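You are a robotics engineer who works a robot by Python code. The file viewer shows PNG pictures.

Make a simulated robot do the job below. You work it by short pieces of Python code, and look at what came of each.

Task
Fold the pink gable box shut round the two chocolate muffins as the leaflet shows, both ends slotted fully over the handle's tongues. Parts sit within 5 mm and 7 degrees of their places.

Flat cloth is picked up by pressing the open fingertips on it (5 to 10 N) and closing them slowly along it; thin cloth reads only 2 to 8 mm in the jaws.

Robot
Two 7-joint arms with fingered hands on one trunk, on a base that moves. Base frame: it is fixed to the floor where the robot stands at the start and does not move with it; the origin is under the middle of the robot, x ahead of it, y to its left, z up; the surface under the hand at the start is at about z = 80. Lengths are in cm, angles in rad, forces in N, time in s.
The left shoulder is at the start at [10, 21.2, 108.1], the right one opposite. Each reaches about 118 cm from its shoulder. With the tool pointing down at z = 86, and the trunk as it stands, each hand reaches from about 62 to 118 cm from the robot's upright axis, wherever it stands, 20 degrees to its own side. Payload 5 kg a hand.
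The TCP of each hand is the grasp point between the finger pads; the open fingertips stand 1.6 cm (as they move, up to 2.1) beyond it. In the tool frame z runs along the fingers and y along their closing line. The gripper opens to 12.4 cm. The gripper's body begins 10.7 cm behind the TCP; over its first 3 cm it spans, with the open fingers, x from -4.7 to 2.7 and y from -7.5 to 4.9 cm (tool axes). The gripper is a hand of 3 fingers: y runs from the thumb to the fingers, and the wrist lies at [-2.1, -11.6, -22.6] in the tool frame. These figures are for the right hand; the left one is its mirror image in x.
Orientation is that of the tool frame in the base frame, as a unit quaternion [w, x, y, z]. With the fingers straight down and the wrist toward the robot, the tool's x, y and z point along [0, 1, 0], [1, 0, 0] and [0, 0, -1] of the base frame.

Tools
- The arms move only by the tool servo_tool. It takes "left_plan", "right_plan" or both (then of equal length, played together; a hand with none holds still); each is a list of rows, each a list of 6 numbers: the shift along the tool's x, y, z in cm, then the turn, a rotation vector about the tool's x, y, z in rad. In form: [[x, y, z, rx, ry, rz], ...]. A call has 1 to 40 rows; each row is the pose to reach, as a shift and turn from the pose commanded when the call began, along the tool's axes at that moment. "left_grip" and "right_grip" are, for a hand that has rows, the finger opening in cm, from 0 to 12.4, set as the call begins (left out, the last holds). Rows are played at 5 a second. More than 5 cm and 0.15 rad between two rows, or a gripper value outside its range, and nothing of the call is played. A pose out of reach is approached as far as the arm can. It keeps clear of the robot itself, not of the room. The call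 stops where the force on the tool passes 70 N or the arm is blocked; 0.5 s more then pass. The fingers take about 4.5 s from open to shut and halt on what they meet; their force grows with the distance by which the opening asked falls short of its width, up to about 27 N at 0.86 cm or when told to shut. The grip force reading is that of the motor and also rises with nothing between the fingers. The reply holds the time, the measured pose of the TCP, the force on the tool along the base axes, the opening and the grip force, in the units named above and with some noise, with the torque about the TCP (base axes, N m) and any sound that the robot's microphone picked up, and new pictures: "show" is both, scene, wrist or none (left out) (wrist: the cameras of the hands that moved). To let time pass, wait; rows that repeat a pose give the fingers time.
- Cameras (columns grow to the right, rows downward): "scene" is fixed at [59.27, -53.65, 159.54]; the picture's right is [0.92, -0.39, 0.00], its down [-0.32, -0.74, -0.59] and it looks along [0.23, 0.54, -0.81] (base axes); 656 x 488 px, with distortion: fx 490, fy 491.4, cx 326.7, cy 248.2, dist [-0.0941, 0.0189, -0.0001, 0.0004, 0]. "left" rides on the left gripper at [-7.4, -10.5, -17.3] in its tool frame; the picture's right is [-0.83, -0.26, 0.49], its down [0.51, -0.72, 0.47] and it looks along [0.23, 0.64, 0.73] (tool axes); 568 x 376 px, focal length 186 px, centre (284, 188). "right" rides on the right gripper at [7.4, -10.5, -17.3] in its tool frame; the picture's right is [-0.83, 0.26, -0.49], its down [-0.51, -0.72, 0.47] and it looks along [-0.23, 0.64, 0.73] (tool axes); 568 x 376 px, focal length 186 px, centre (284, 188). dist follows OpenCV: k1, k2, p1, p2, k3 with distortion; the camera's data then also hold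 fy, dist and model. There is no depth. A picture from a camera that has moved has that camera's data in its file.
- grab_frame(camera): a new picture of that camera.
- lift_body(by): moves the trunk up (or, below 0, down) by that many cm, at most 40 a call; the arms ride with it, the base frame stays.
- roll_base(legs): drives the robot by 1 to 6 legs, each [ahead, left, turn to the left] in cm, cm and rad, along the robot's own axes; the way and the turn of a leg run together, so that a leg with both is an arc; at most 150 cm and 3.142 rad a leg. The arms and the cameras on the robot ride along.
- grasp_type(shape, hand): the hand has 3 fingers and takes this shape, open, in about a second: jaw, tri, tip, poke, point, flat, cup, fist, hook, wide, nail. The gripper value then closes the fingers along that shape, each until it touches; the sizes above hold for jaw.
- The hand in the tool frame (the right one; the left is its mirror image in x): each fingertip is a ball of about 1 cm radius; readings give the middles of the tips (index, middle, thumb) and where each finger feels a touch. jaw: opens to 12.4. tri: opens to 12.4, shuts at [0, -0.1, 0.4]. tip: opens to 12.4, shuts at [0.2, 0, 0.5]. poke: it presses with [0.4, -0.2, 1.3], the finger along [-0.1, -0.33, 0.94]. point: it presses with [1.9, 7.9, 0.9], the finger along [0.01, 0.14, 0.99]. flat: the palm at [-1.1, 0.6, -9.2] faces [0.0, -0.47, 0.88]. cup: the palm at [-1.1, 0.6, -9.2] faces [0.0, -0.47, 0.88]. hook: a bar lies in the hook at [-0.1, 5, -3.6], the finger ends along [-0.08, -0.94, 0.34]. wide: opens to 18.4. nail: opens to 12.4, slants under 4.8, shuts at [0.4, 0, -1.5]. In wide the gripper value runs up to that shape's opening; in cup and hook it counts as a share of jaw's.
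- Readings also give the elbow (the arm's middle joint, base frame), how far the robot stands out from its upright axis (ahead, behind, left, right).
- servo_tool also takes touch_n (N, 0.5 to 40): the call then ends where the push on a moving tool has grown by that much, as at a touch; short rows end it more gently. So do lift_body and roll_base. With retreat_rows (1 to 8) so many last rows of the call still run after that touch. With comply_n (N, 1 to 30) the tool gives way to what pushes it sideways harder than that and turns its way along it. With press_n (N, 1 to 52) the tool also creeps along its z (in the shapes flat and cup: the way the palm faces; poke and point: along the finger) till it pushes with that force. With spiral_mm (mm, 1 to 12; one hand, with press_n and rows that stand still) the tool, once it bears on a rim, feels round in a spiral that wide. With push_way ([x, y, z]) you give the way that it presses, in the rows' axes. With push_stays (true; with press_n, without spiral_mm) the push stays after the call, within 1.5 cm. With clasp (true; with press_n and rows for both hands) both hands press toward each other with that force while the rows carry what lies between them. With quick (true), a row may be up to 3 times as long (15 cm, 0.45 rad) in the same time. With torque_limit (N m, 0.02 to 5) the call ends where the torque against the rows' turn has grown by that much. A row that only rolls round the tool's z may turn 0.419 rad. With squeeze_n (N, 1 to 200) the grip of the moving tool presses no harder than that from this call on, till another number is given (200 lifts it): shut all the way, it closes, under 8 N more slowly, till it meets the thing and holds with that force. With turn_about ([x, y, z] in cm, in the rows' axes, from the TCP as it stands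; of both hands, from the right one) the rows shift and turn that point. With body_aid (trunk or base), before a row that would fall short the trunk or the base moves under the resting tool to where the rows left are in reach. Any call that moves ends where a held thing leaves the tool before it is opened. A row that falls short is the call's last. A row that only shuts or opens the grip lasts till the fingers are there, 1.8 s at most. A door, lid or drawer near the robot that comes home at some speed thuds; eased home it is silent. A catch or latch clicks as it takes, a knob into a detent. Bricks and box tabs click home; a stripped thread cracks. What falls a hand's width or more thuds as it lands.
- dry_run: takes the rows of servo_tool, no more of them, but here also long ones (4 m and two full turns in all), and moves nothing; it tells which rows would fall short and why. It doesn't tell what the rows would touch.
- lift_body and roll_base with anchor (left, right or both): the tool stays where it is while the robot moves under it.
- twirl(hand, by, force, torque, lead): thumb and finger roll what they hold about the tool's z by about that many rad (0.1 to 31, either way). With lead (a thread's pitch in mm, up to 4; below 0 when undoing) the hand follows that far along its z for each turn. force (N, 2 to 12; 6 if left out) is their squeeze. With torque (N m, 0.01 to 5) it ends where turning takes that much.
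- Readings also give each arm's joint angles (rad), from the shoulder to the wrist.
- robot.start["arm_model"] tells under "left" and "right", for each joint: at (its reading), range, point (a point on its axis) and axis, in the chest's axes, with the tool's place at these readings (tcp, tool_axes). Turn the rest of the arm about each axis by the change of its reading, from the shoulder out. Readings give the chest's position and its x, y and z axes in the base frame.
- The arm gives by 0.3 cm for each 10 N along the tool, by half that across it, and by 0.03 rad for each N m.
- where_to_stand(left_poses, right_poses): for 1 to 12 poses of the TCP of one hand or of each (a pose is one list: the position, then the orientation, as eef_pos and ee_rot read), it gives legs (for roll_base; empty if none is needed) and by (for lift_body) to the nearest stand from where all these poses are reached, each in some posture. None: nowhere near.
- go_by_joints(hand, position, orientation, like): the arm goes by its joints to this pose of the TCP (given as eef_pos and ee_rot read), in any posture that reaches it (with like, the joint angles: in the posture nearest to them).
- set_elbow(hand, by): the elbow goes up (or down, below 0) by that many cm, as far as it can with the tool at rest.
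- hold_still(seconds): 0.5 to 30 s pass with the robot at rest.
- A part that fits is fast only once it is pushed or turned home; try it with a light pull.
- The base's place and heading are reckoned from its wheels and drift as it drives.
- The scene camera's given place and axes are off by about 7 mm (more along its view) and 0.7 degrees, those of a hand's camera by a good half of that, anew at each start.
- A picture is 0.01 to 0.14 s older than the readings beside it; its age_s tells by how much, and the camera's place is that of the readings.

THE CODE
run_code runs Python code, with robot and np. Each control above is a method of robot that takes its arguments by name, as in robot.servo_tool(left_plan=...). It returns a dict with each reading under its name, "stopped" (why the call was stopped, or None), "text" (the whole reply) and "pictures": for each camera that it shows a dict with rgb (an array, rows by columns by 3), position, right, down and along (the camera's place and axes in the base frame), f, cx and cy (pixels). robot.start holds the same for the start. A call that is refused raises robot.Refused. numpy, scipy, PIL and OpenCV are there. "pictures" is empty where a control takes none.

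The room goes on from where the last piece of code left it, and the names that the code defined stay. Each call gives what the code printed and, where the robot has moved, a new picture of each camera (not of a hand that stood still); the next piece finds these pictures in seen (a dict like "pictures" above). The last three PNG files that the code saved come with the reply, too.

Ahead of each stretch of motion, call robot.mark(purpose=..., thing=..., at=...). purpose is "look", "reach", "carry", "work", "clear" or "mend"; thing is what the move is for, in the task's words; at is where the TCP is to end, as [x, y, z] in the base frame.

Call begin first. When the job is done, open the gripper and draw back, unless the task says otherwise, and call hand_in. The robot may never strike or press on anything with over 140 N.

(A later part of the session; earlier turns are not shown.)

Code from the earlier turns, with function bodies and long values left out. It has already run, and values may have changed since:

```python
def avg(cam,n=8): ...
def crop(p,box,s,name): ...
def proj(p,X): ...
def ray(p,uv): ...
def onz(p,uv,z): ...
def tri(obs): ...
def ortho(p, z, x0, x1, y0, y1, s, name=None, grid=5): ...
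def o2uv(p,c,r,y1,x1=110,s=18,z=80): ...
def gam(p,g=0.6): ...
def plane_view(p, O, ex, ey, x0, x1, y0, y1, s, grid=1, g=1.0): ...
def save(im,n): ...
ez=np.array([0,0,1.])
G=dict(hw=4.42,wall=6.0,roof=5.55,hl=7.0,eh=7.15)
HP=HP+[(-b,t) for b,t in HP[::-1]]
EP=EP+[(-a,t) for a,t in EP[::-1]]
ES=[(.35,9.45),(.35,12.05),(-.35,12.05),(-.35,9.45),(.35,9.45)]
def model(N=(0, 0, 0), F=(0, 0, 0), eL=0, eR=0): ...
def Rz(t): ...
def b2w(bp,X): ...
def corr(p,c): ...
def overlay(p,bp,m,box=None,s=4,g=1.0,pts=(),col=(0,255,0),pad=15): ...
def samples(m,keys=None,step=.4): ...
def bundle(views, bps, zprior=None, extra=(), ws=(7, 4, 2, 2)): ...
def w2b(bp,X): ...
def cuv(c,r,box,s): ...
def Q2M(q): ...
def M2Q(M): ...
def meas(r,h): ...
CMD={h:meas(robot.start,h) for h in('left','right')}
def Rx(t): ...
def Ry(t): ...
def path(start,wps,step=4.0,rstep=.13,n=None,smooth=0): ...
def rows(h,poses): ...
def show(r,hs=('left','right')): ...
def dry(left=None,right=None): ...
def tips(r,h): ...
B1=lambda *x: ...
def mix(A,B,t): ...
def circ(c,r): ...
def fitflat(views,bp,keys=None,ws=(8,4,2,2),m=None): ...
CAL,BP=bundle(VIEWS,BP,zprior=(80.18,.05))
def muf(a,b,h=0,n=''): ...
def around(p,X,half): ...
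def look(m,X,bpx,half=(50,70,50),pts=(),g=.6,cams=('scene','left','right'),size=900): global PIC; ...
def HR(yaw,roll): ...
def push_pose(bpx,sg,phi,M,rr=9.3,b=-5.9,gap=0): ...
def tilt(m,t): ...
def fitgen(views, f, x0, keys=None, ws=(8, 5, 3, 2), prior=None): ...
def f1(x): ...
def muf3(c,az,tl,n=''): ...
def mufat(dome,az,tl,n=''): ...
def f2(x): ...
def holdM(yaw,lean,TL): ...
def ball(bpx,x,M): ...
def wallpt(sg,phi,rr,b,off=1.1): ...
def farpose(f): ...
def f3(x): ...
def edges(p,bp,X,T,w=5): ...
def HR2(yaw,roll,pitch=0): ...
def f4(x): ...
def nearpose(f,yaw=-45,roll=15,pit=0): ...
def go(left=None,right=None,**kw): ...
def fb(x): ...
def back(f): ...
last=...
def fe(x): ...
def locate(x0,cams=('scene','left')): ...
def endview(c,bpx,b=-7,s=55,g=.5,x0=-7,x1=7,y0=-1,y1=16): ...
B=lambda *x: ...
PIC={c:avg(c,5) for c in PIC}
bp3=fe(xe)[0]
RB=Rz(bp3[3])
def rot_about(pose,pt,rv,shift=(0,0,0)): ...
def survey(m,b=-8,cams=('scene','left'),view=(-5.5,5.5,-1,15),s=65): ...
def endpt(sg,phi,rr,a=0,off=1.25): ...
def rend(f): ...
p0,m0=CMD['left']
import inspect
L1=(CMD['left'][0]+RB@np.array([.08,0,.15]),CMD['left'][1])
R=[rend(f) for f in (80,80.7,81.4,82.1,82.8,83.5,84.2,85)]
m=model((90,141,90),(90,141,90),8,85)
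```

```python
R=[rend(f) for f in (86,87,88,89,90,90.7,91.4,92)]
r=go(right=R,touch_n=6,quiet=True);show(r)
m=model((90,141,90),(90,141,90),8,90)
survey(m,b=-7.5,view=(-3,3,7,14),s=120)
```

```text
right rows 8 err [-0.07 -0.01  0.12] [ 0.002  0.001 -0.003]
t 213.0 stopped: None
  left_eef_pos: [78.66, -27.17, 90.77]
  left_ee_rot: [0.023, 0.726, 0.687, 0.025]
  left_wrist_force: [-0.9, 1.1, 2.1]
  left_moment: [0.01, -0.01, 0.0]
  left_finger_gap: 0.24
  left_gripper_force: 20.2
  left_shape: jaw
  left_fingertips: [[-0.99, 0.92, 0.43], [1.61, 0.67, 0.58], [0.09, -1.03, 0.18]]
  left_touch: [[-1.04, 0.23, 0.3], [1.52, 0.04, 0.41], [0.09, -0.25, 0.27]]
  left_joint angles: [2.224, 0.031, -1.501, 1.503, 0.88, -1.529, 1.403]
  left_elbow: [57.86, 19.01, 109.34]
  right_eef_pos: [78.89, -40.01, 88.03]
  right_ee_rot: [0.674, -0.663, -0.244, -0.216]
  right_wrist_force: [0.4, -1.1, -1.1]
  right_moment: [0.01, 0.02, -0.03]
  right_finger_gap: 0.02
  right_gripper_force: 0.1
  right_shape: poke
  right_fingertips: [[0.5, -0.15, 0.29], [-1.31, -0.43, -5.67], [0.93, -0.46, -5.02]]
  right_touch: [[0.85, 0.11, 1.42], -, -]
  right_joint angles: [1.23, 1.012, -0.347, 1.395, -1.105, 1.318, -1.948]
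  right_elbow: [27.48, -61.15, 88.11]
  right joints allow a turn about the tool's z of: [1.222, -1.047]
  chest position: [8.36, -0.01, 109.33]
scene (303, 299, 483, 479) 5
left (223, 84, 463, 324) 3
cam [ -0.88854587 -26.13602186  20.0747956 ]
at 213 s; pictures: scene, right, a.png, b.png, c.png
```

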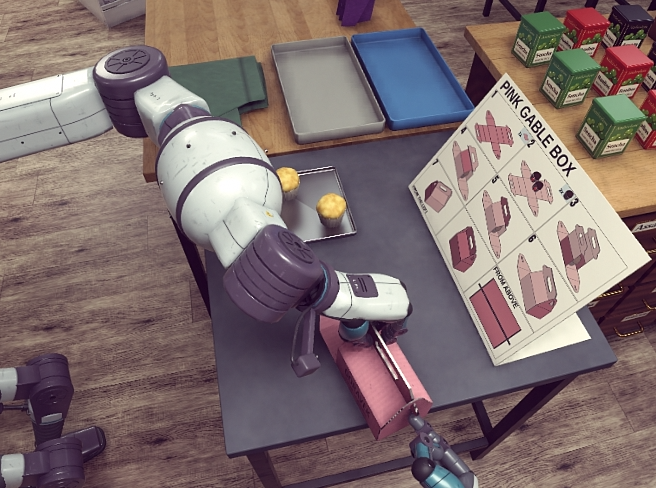

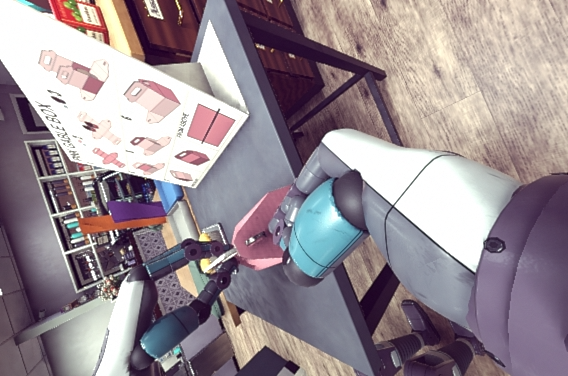

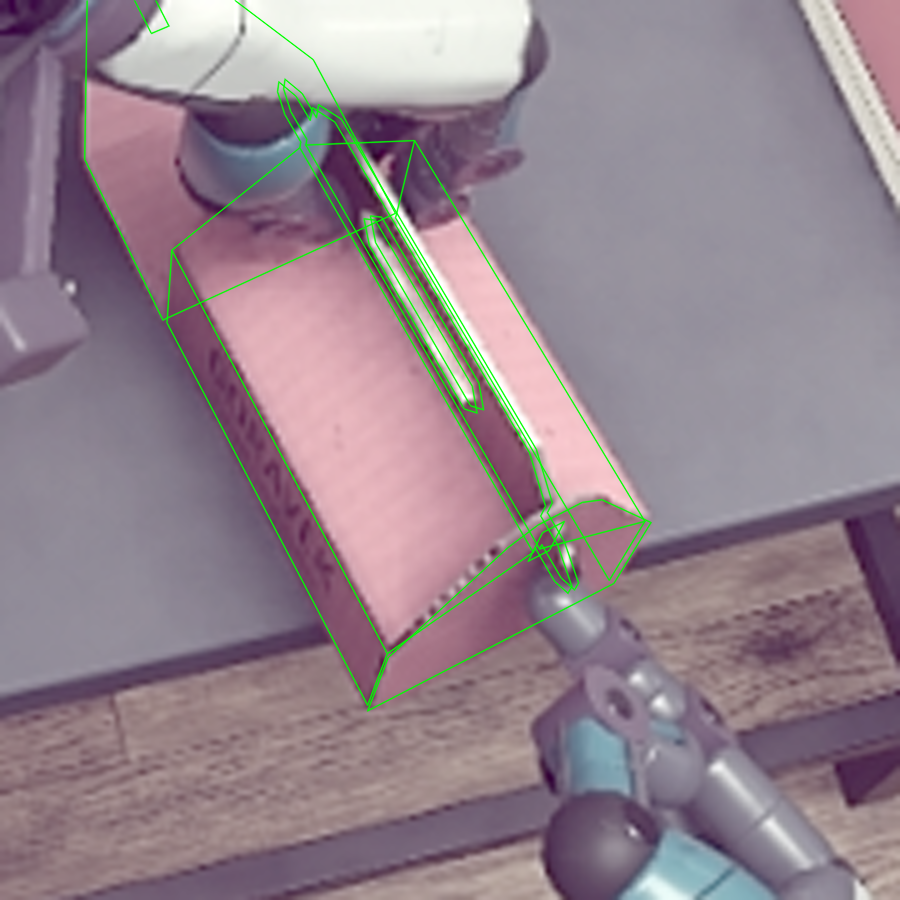

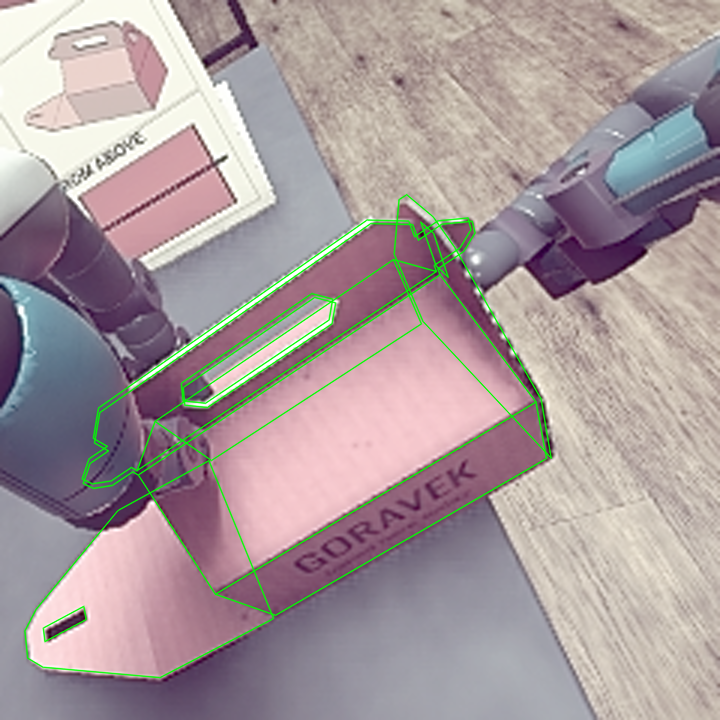

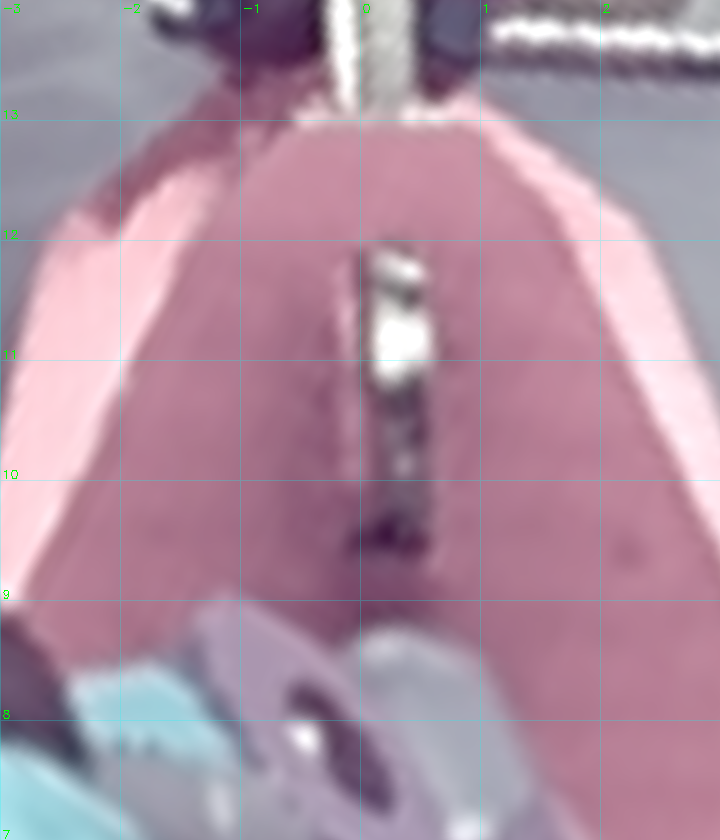

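```python
print(last['text'][-600:]);print([k for k in last.keys()])
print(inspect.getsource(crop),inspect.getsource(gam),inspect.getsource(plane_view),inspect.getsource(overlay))
PIC['left']=avg('left',12);PIC['scene']=avg('scene',12)
R3=Rz(bp3[3])
save(plane_view(corr(PIC['left'],CAL['left']),b2w(bp3,[-.25,0,0]),-R3[:,1],ez,3,11,7,15,100,1,.7),'a.png')
p=corr(PIC['scene'],CAL['scene']);bx=around(p,b2w(bp3,[0,-7,8]),36);save(overlay(p,bp3,{},bx,12,.7,()),'b.png')
```

```text
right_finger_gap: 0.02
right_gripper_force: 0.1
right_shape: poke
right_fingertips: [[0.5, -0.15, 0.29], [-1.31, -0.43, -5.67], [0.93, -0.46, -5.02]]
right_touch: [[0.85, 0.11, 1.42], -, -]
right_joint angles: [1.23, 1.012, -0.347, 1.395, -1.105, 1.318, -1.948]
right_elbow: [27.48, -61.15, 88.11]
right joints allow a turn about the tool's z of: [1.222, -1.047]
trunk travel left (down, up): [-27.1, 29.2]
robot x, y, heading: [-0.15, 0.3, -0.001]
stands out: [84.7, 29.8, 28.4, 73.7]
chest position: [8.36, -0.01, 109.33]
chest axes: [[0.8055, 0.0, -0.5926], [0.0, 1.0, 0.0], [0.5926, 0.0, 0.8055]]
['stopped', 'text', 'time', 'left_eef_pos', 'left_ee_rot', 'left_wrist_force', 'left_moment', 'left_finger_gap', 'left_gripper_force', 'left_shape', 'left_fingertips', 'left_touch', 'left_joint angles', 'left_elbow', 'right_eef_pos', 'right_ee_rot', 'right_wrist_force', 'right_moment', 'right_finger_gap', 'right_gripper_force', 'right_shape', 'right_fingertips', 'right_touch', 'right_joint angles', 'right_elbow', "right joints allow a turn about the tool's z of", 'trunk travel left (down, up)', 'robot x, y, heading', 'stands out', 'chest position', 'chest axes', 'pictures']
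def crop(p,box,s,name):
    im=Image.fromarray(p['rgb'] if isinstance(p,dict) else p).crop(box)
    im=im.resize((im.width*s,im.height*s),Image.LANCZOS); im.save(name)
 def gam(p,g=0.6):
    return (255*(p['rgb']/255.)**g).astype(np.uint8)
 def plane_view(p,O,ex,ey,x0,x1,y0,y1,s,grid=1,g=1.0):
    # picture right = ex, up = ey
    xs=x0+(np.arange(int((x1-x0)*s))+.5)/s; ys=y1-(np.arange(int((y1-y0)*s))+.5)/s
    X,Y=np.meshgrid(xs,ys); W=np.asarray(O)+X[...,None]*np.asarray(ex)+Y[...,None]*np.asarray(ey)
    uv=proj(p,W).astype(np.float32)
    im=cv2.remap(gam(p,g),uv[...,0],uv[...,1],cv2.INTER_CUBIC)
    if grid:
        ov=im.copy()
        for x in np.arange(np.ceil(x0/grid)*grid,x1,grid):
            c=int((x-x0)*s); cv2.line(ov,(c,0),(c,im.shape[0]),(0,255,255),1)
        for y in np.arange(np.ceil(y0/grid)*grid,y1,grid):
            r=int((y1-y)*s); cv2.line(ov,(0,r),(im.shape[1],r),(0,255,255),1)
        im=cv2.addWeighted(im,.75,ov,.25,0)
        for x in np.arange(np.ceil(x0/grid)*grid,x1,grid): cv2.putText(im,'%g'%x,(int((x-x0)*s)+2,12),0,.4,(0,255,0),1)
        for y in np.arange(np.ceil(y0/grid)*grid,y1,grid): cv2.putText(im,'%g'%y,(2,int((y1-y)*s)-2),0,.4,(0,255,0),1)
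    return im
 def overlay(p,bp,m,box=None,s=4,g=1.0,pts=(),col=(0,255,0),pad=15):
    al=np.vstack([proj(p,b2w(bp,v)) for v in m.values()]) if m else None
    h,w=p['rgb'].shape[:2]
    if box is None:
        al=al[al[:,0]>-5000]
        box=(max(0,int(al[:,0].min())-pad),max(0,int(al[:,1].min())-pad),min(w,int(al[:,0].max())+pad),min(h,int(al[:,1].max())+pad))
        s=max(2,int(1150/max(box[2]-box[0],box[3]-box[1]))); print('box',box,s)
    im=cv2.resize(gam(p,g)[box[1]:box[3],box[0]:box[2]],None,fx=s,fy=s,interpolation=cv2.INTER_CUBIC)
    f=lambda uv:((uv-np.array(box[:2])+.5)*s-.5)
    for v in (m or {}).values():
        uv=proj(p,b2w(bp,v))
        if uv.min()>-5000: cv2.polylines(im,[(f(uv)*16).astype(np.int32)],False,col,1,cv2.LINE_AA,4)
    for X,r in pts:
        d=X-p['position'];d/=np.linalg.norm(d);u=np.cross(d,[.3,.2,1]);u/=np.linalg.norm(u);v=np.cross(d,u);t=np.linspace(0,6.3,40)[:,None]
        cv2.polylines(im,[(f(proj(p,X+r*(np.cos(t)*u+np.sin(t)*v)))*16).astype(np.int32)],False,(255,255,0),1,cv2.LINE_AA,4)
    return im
at 213 s; pictures: a.png, b.png
```

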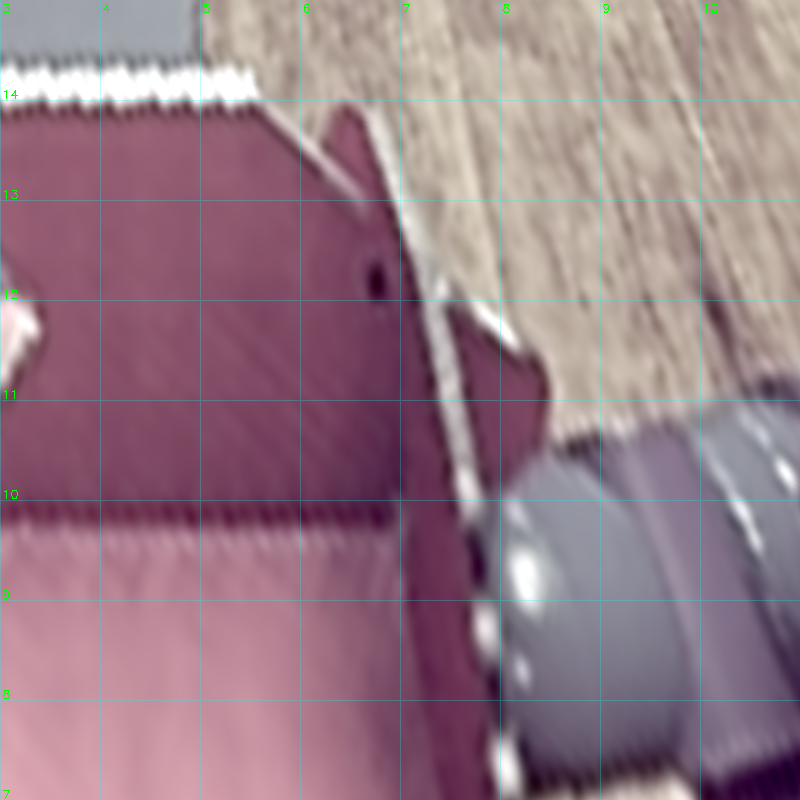

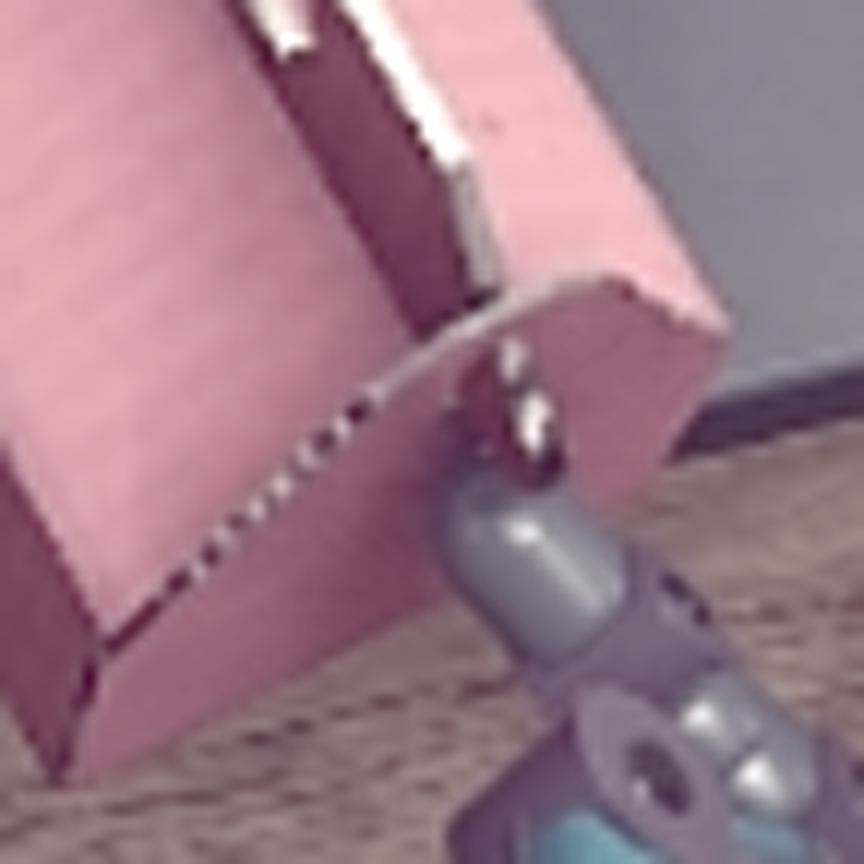

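```python
R=[rend(f) for f in (92.5,93,93.5,94,94.5,95)]
r=go(right=R,touch_n=3.5,quiet=True);show(r)
def seat():
    PIC['left']=avg('left',12);PIC['scene']=avg('scene',12)
    R3=Rz(bp3[3])
    save(plane_view(corr(PIC['left'],CAL['left']),b2w(bp3,[-.25,0,0]),-R3[:,1],ez,3,11,7,15,100,1,.7),'a.png')
    p=corr(PIC['scene'],CAL['scene']);bx=around(p,b2w(bp3,[0,-7,8]),36);save(overlay(p,bp3,{},bx,12,.7,()),'b.png')
seat()
```

```text
right rows 6 err [-0.05 -0.45  0.19] [ 0.002  0.001 -0.003]
t 214.2 stopped: stopped in row 4 (right hand): the force on the tool changed by as much as was asked; the commanded pose now lies on the row's line, as far along as the tool got
  left_eef_pos: [78.65, -27.13, 90.79]
  left_ee_rot: [0.023, 0.725, 0.688, 0.026]
  left_wrist_force: [0.9, 2.0, -0.3]
  left_moment: [0.01, 0.0, -0.03]
  left_finger_gap: 0.23
  left_gripper_force: 19.7
  left_shape: jaw
  left_fingertips: [[-0.99, 0.92, 0.43], [1.61, 0.67, 0.58], [0.09, -1.03, 0.18]]
  left_touch: [[-1.02, 0.22, 0.31], [1.49, -0.02, 0.46], [0.13, -0.3, 0.25]]
  left_joint angles: [2.224, 0.033, -1.501, 1.503, 0.88, -1.529, 1.405]
  left_elbow: [58.14, 18.99, 109.16]
  right_eef_pos: [78.89, -40.03, 88.15]
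  right_ee_rot: [0.674, -0.663, -0.244, -0.216]
  right_wrist_force: [0.1, -2.7, 0.9]
  right_moment: [0.03, -0.03, 0.01]
  right_finger_gap: 0.02
  right_gripper_force: 0.1
  right_shape: poke
  right_fingertips: [[0.52, 0.12, 0.36], [-1.31, -0.43, -5.67], [0.8, -0.43, -5.09]]
  right_touch: [[0.85, 0.58, 1.45], -, -]
  right_joint angles: [1.229, 1.014, -0.346, 1.396, -1.103, 1.316, -1.948]
  right_elbow: [27.52, -61.29, 88.57]
  right joints allow a turn about the tool's z of: [1.222, -1.047]
  chest position: [8.36, -0.02, 109.33]
  stopped in row 4 (right hand): the force on the tool changed by as much as was asked; the commanded pose now lies on the row's line, as far along as the tool got
at 214 s; pictures: scene, a.png, b.png
```

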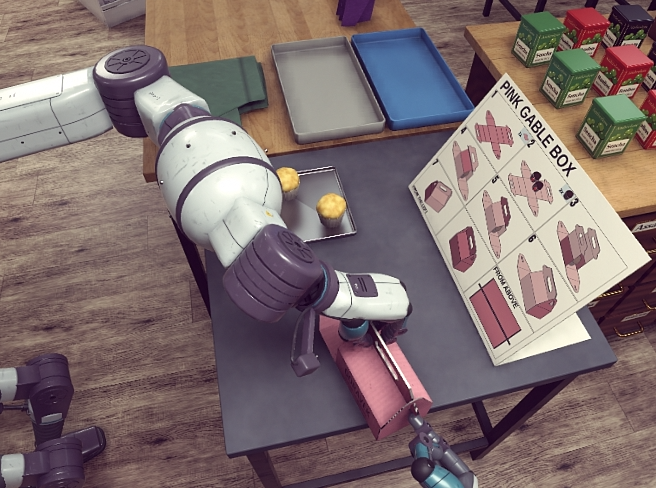

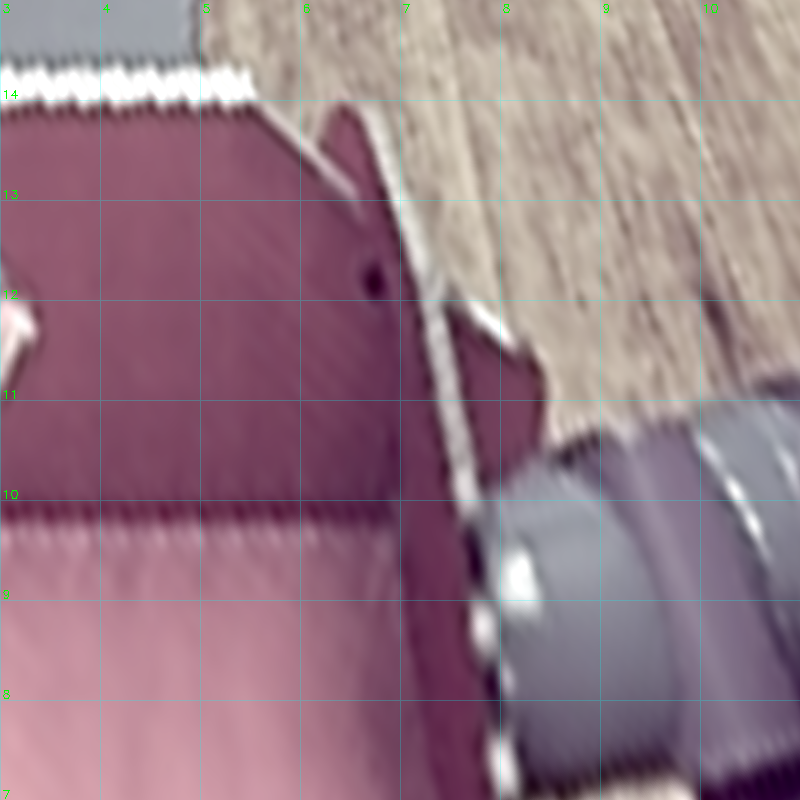

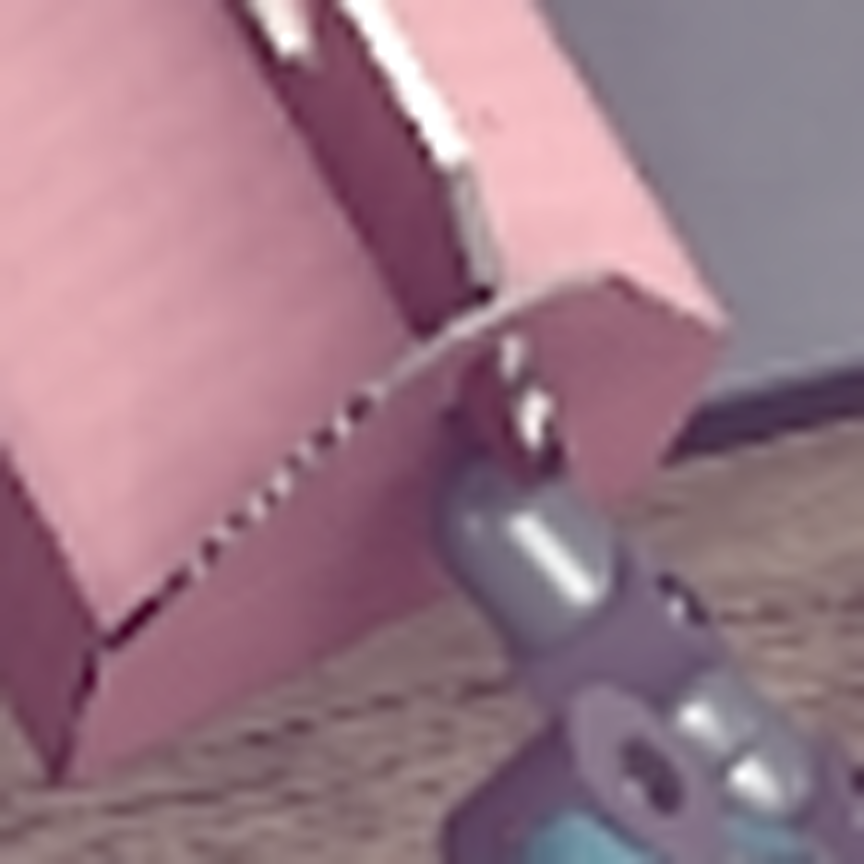

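```python
robot.mark(purpose='clear',thing='right end of the gable box',at=list(rend(87.5)[0]))
R=[rend(f) for f in (91,90,88.7,87.5)]
r=go(right=R,quiet=True);show(r)
seat()
```

```text
right rows 4 err [ 0.06  0.27 -0.03] [ 0.002  0.001 -0.003]
t 215.5 stopped: None
  left_eef_pos: [78.65, -27.15, 90.78]
  left_ee_rot: [0.023, 0.726, 0.687, 0.026]
  left_wrist_force: [-0.8, 0.8, 0.2]
  left_moment: [-0.01, 0.02, 0.0]
  left_finger_gap: 0.26
  left_gripper_force: 20.3
  left_shape: jaw
  left_fingertips: [[-0.99, 0.92, 0.43], [1.61, 0.67, 0.58], [0.09, -1.03, 0.18]]
  left_touch: [[-1.01, 0.21, 0.36], [1.52, -0.05, 0.4], [0.14, -0.33, 0.31]]
  left_joint angles: [2.224, 0.033, -1.501, 1.503, 0.88, -1.529, 1.405]
  left_elbow: [58.02, 19.2, 109.08]
  right_eef_pos: [79.05, -40.35, 87.77]
  right_ee_rot: [0.674, -0.663, -0.244, -0.216]
  right_wrist_force: [-0.3, 0.2, 0.1]
  right_moment: [0.01, 0.0, 0.03]
  right_finger_gap: 0.02
  right_gripper_force: 0.0
  right_shape: poke
  right_fingertips: [[0.41, 0.06, 0.43], [-1.31, -0.43, -5.67], [0.86, -0.41, -5.01]]
  right_joint angles: [1.229, 1.012, -0.346, 1.382, -1.101, 1.323, -1.962]
  right_elbow: [27.48, -61.21, 88.63]
  right joints allow a turn about the tool's z of: [1.222, -1.047]
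  chest position: [8.37, -0.0, 109.33]
at 215 s; pictures: scene, right, a.png, b.png
```

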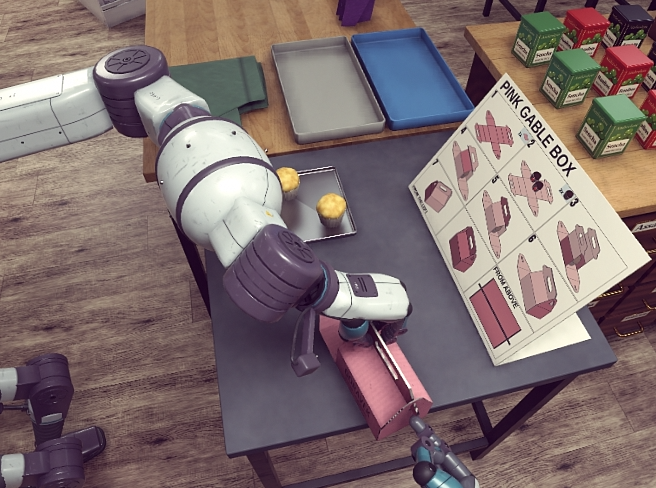

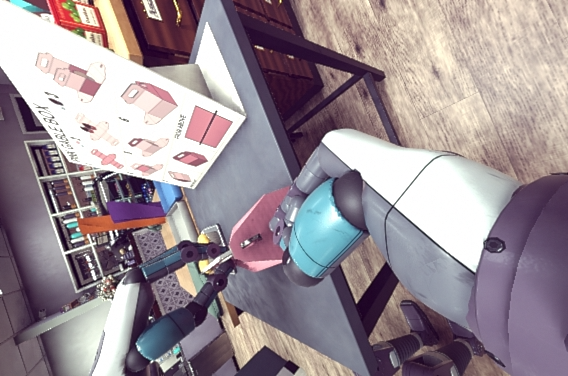

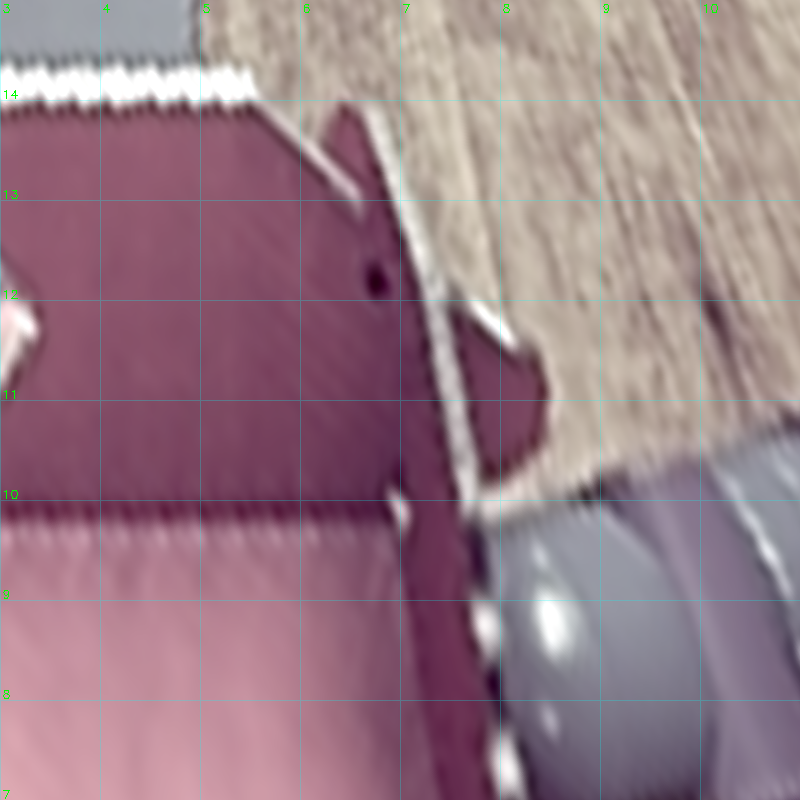

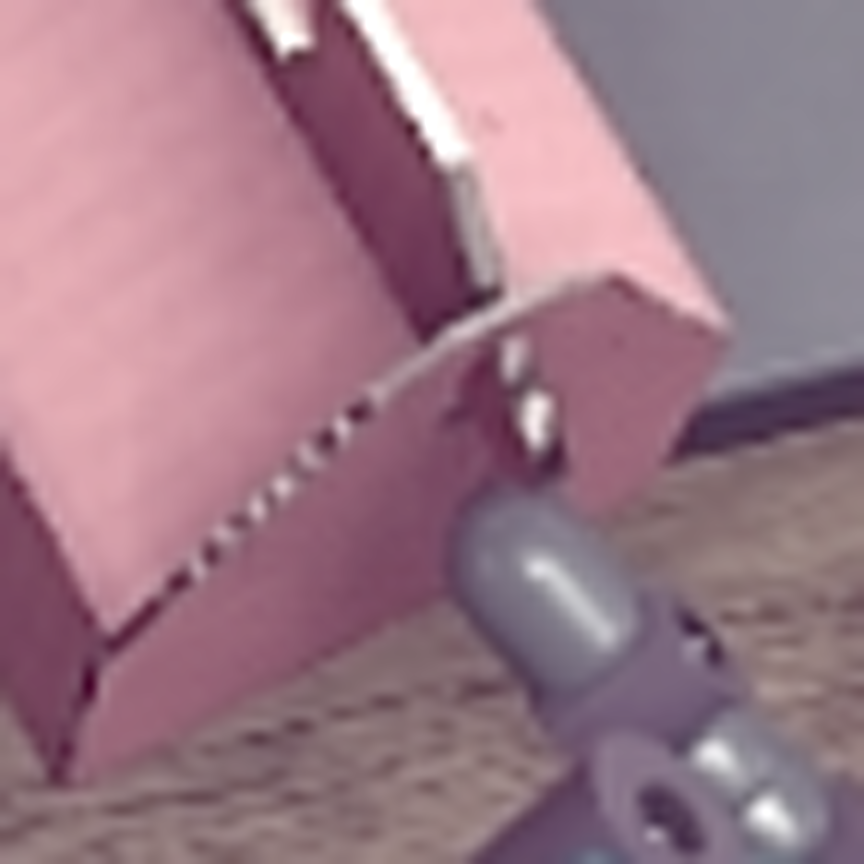

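```python
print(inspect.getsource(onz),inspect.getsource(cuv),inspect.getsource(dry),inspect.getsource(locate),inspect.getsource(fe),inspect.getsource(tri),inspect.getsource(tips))
ps=corr(PIC['scene'],CAL['scene'])
save(plane_view(ps,[0,0,80],[0,-1,0],[1,0,0],-25,45,55,105,15,5,.7),'a.png')
crop(gam(PIC['scene'],.7),(255,145,375,255),8,'b.png')
PIC['right']=avg('right',8)
crop(gam(PIC['left'],.7),(0,0,568,376),2,'c.png')
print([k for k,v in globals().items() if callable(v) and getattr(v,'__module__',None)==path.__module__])
```

```text
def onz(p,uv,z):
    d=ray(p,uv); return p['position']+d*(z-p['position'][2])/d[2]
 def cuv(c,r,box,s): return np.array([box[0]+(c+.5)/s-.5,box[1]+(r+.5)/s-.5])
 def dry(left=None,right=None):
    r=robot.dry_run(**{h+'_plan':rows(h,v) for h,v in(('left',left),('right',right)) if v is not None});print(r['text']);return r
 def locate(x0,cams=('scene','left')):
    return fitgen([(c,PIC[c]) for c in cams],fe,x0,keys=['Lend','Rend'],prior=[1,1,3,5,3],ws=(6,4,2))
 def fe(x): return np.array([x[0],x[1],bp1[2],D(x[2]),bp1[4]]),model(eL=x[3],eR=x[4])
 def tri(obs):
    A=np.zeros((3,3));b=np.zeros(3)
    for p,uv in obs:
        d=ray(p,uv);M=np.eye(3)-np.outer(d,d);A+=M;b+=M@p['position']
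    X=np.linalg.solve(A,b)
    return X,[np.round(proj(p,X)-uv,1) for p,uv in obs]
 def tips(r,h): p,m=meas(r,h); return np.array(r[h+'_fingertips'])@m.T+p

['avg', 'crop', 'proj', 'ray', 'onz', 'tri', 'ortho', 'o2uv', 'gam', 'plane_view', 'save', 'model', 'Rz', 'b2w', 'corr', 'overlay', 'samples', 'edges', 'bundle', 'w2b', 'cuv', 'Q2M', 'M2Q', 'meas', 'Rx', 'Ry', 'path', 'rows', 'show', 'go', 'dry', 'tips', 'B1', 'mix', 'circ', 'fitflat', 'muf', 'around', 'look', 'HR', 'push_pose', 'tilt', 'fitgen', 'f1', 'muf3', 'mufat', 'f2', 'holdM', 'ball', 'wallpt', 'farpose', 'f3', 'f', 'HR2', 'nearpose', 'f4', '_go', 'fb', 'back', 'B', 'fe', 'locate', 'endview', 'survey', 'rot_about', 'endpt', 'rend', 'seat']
at 215 s; pictures: a.png, b.png, c.png
```

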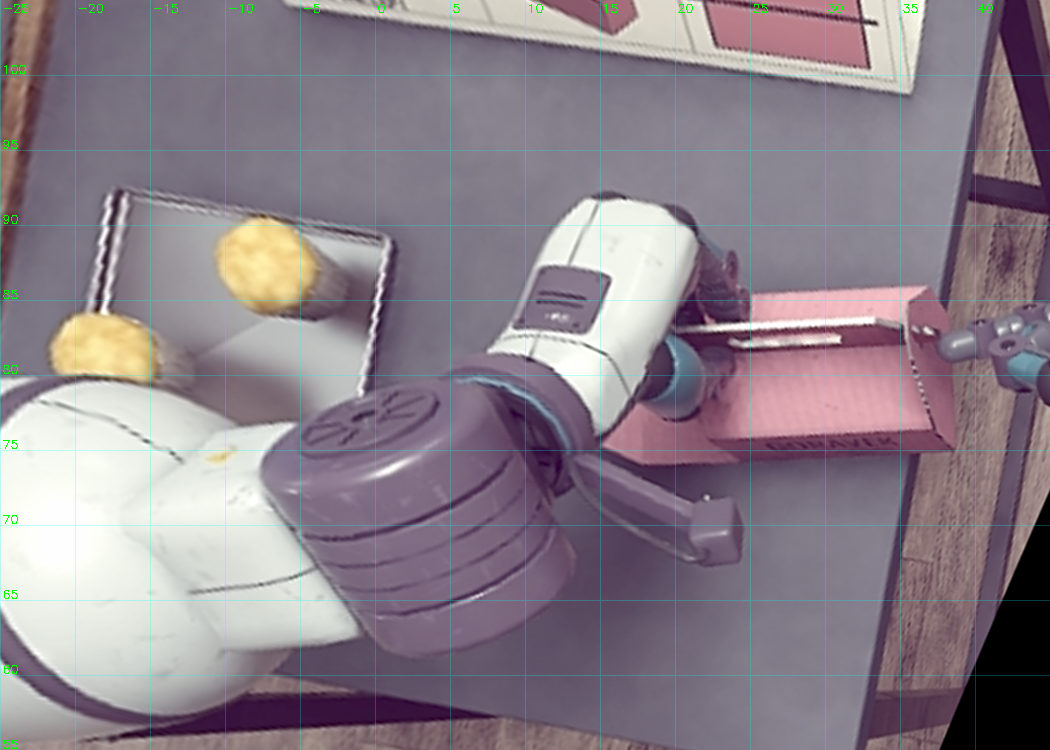

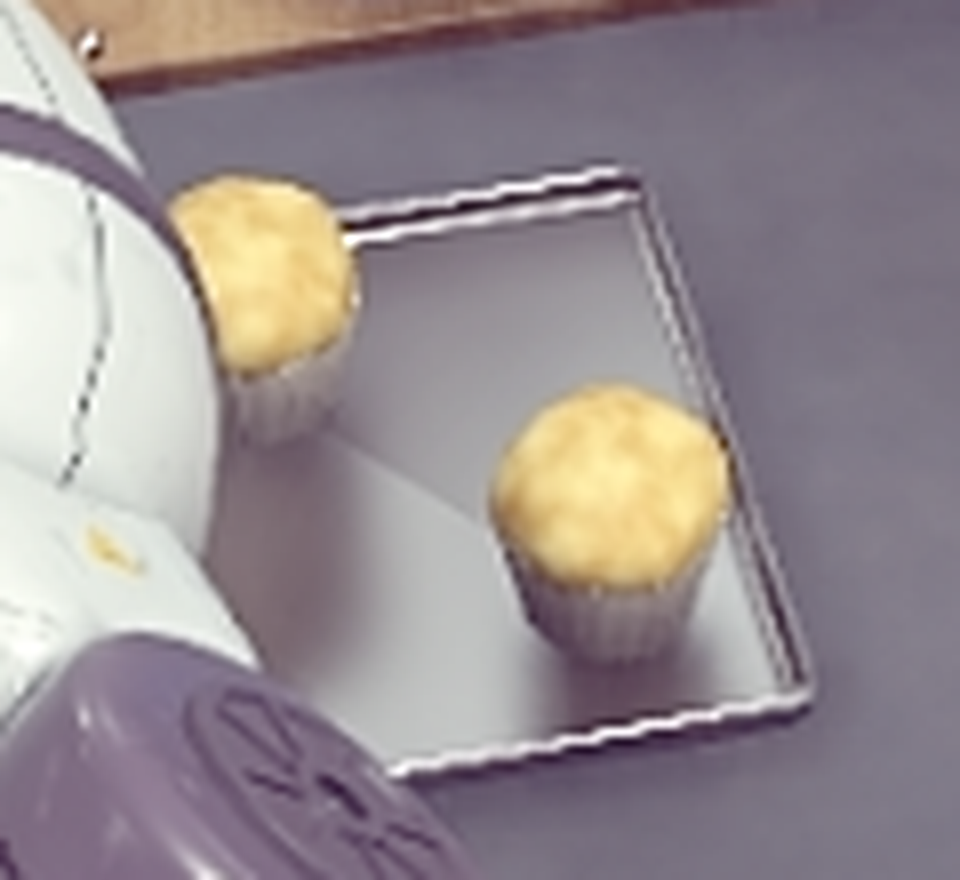

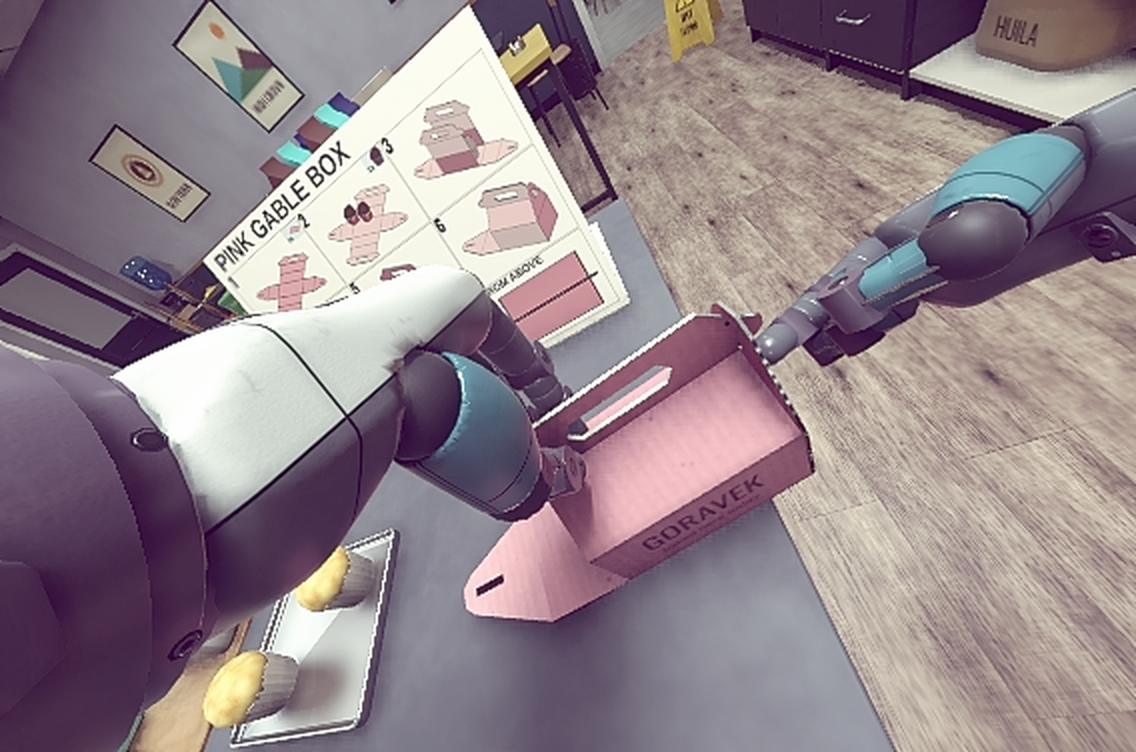

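```python
L0=CMD['left'];R0=CMD['right'];mL0=meas(last,'left');mR0=meas(last,'right')
ts=np.linspace(0,1,13)[1:];sm=lambda t:t*t*(3-2*t)
ds=[RB@np.array([0,5*sm(np.clip((t-.12)/.74,0,1)),.55*min(1,t/.2,(1-t)/.25)]) for t in ts]
robot.mark(purpose='carry',thing='pink gable box',at=list(L0[0]+ds[-1]))
r=go(left=[(L0[0]+d,L0[1]) for d in ds],right=[(R0[0]+d,R0[1]) for d in ds],quiet=True);show(r)
dL=meas(r,'left')[0]-mL0[0];print(dL,meas(r,'right')[0]-mR0[0])
bp3=bp3.copy();bp3old=bp3.copy();bp3[:2]+=dL[:2]
m=model((90,141,90),(90,141,90),7.6,90)
look(m,[0,3,5],bp3,half=(110,130),g=.6,cams=('scene','left'))
PIC['right']=avg('right',12);save(endview('right',bp3,b=-7.5,s=65,g=.7,x0=-5.5,x1=5.5,y0=-1,y1=15),'c.png')
```

```text
left rows 12 err [ 0.06 -0.04 -0.23] [-0.     0.006 -0.004]
right rows 12 err [ 0.1   0.12 -0.09] [0.002 0.    0.   ]
t 218.3 stopped: None
  left_eef_pos: [78.62, -21.99, 90.89]
  left_ee_rot: [0.023, 0.726, 0.687, 0.025]
  left_wrist_force: [-0.2, 1.2, -0.5]
  left_moment: [-0.02, 0.0, -0.04]
  left_finger_gap: 0.29
  left_gripper_force: 19.9
  left_shape: jaw
  left_fingertips: [[-0.99, 0.92, 0.43], [1.57, 0.69, 0.38], [0.01, -0.97, 0.16]]
  left_touch: [[-1.05, 0.19, 0.33], [1.39, -0.05, 0.43], [0.07, -0.39, 0.31]]
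  left_joint angles: [2.217, 0.136, -1.492, 1.609, 0.88, -1.536, 1.401]
  left_elbow: [57.65, 24.26, 108.96]
  right_eef_pos: [78.86, -35.51, 87.71]
  right_ee_rot: [0.674, -0.662, -0.245, -0.215]
  right_wrist_force: [0.4, 0.3, 0.5]
  right_moment: [0.01, -0.01, 0.01]
  right_finger_gap: 0.02
  right_gripper_force: 0.1
  right_shape: poke
  right_fingertips: [[0.41, 0.06, 0.43], [-1.31, -0.43, -5.67], [0.86, -0.41, -5.01]]
  right_joint angles: [1.211, 0.997, -0.363, 1.487, -1.136, 1.25, -1.881]
  right_elbow: [27.59, -60.46, 87.32]
  left joints allow a turn about the tool's z of: [3.142, -2.094]
  right joints allow a turn about the tool's z of: [1.396, -1.047]
  chest position: [8.39, -0.01, 109.29]
[-0.03  5.16  0.11] [-0.19  4.84 -0.06]
scene (248, 223, 468, 443) 4
left (177, 106, 437, 366) 3
at 218 s; pictures: scene, right, left, a.png, b.png, c.png
```

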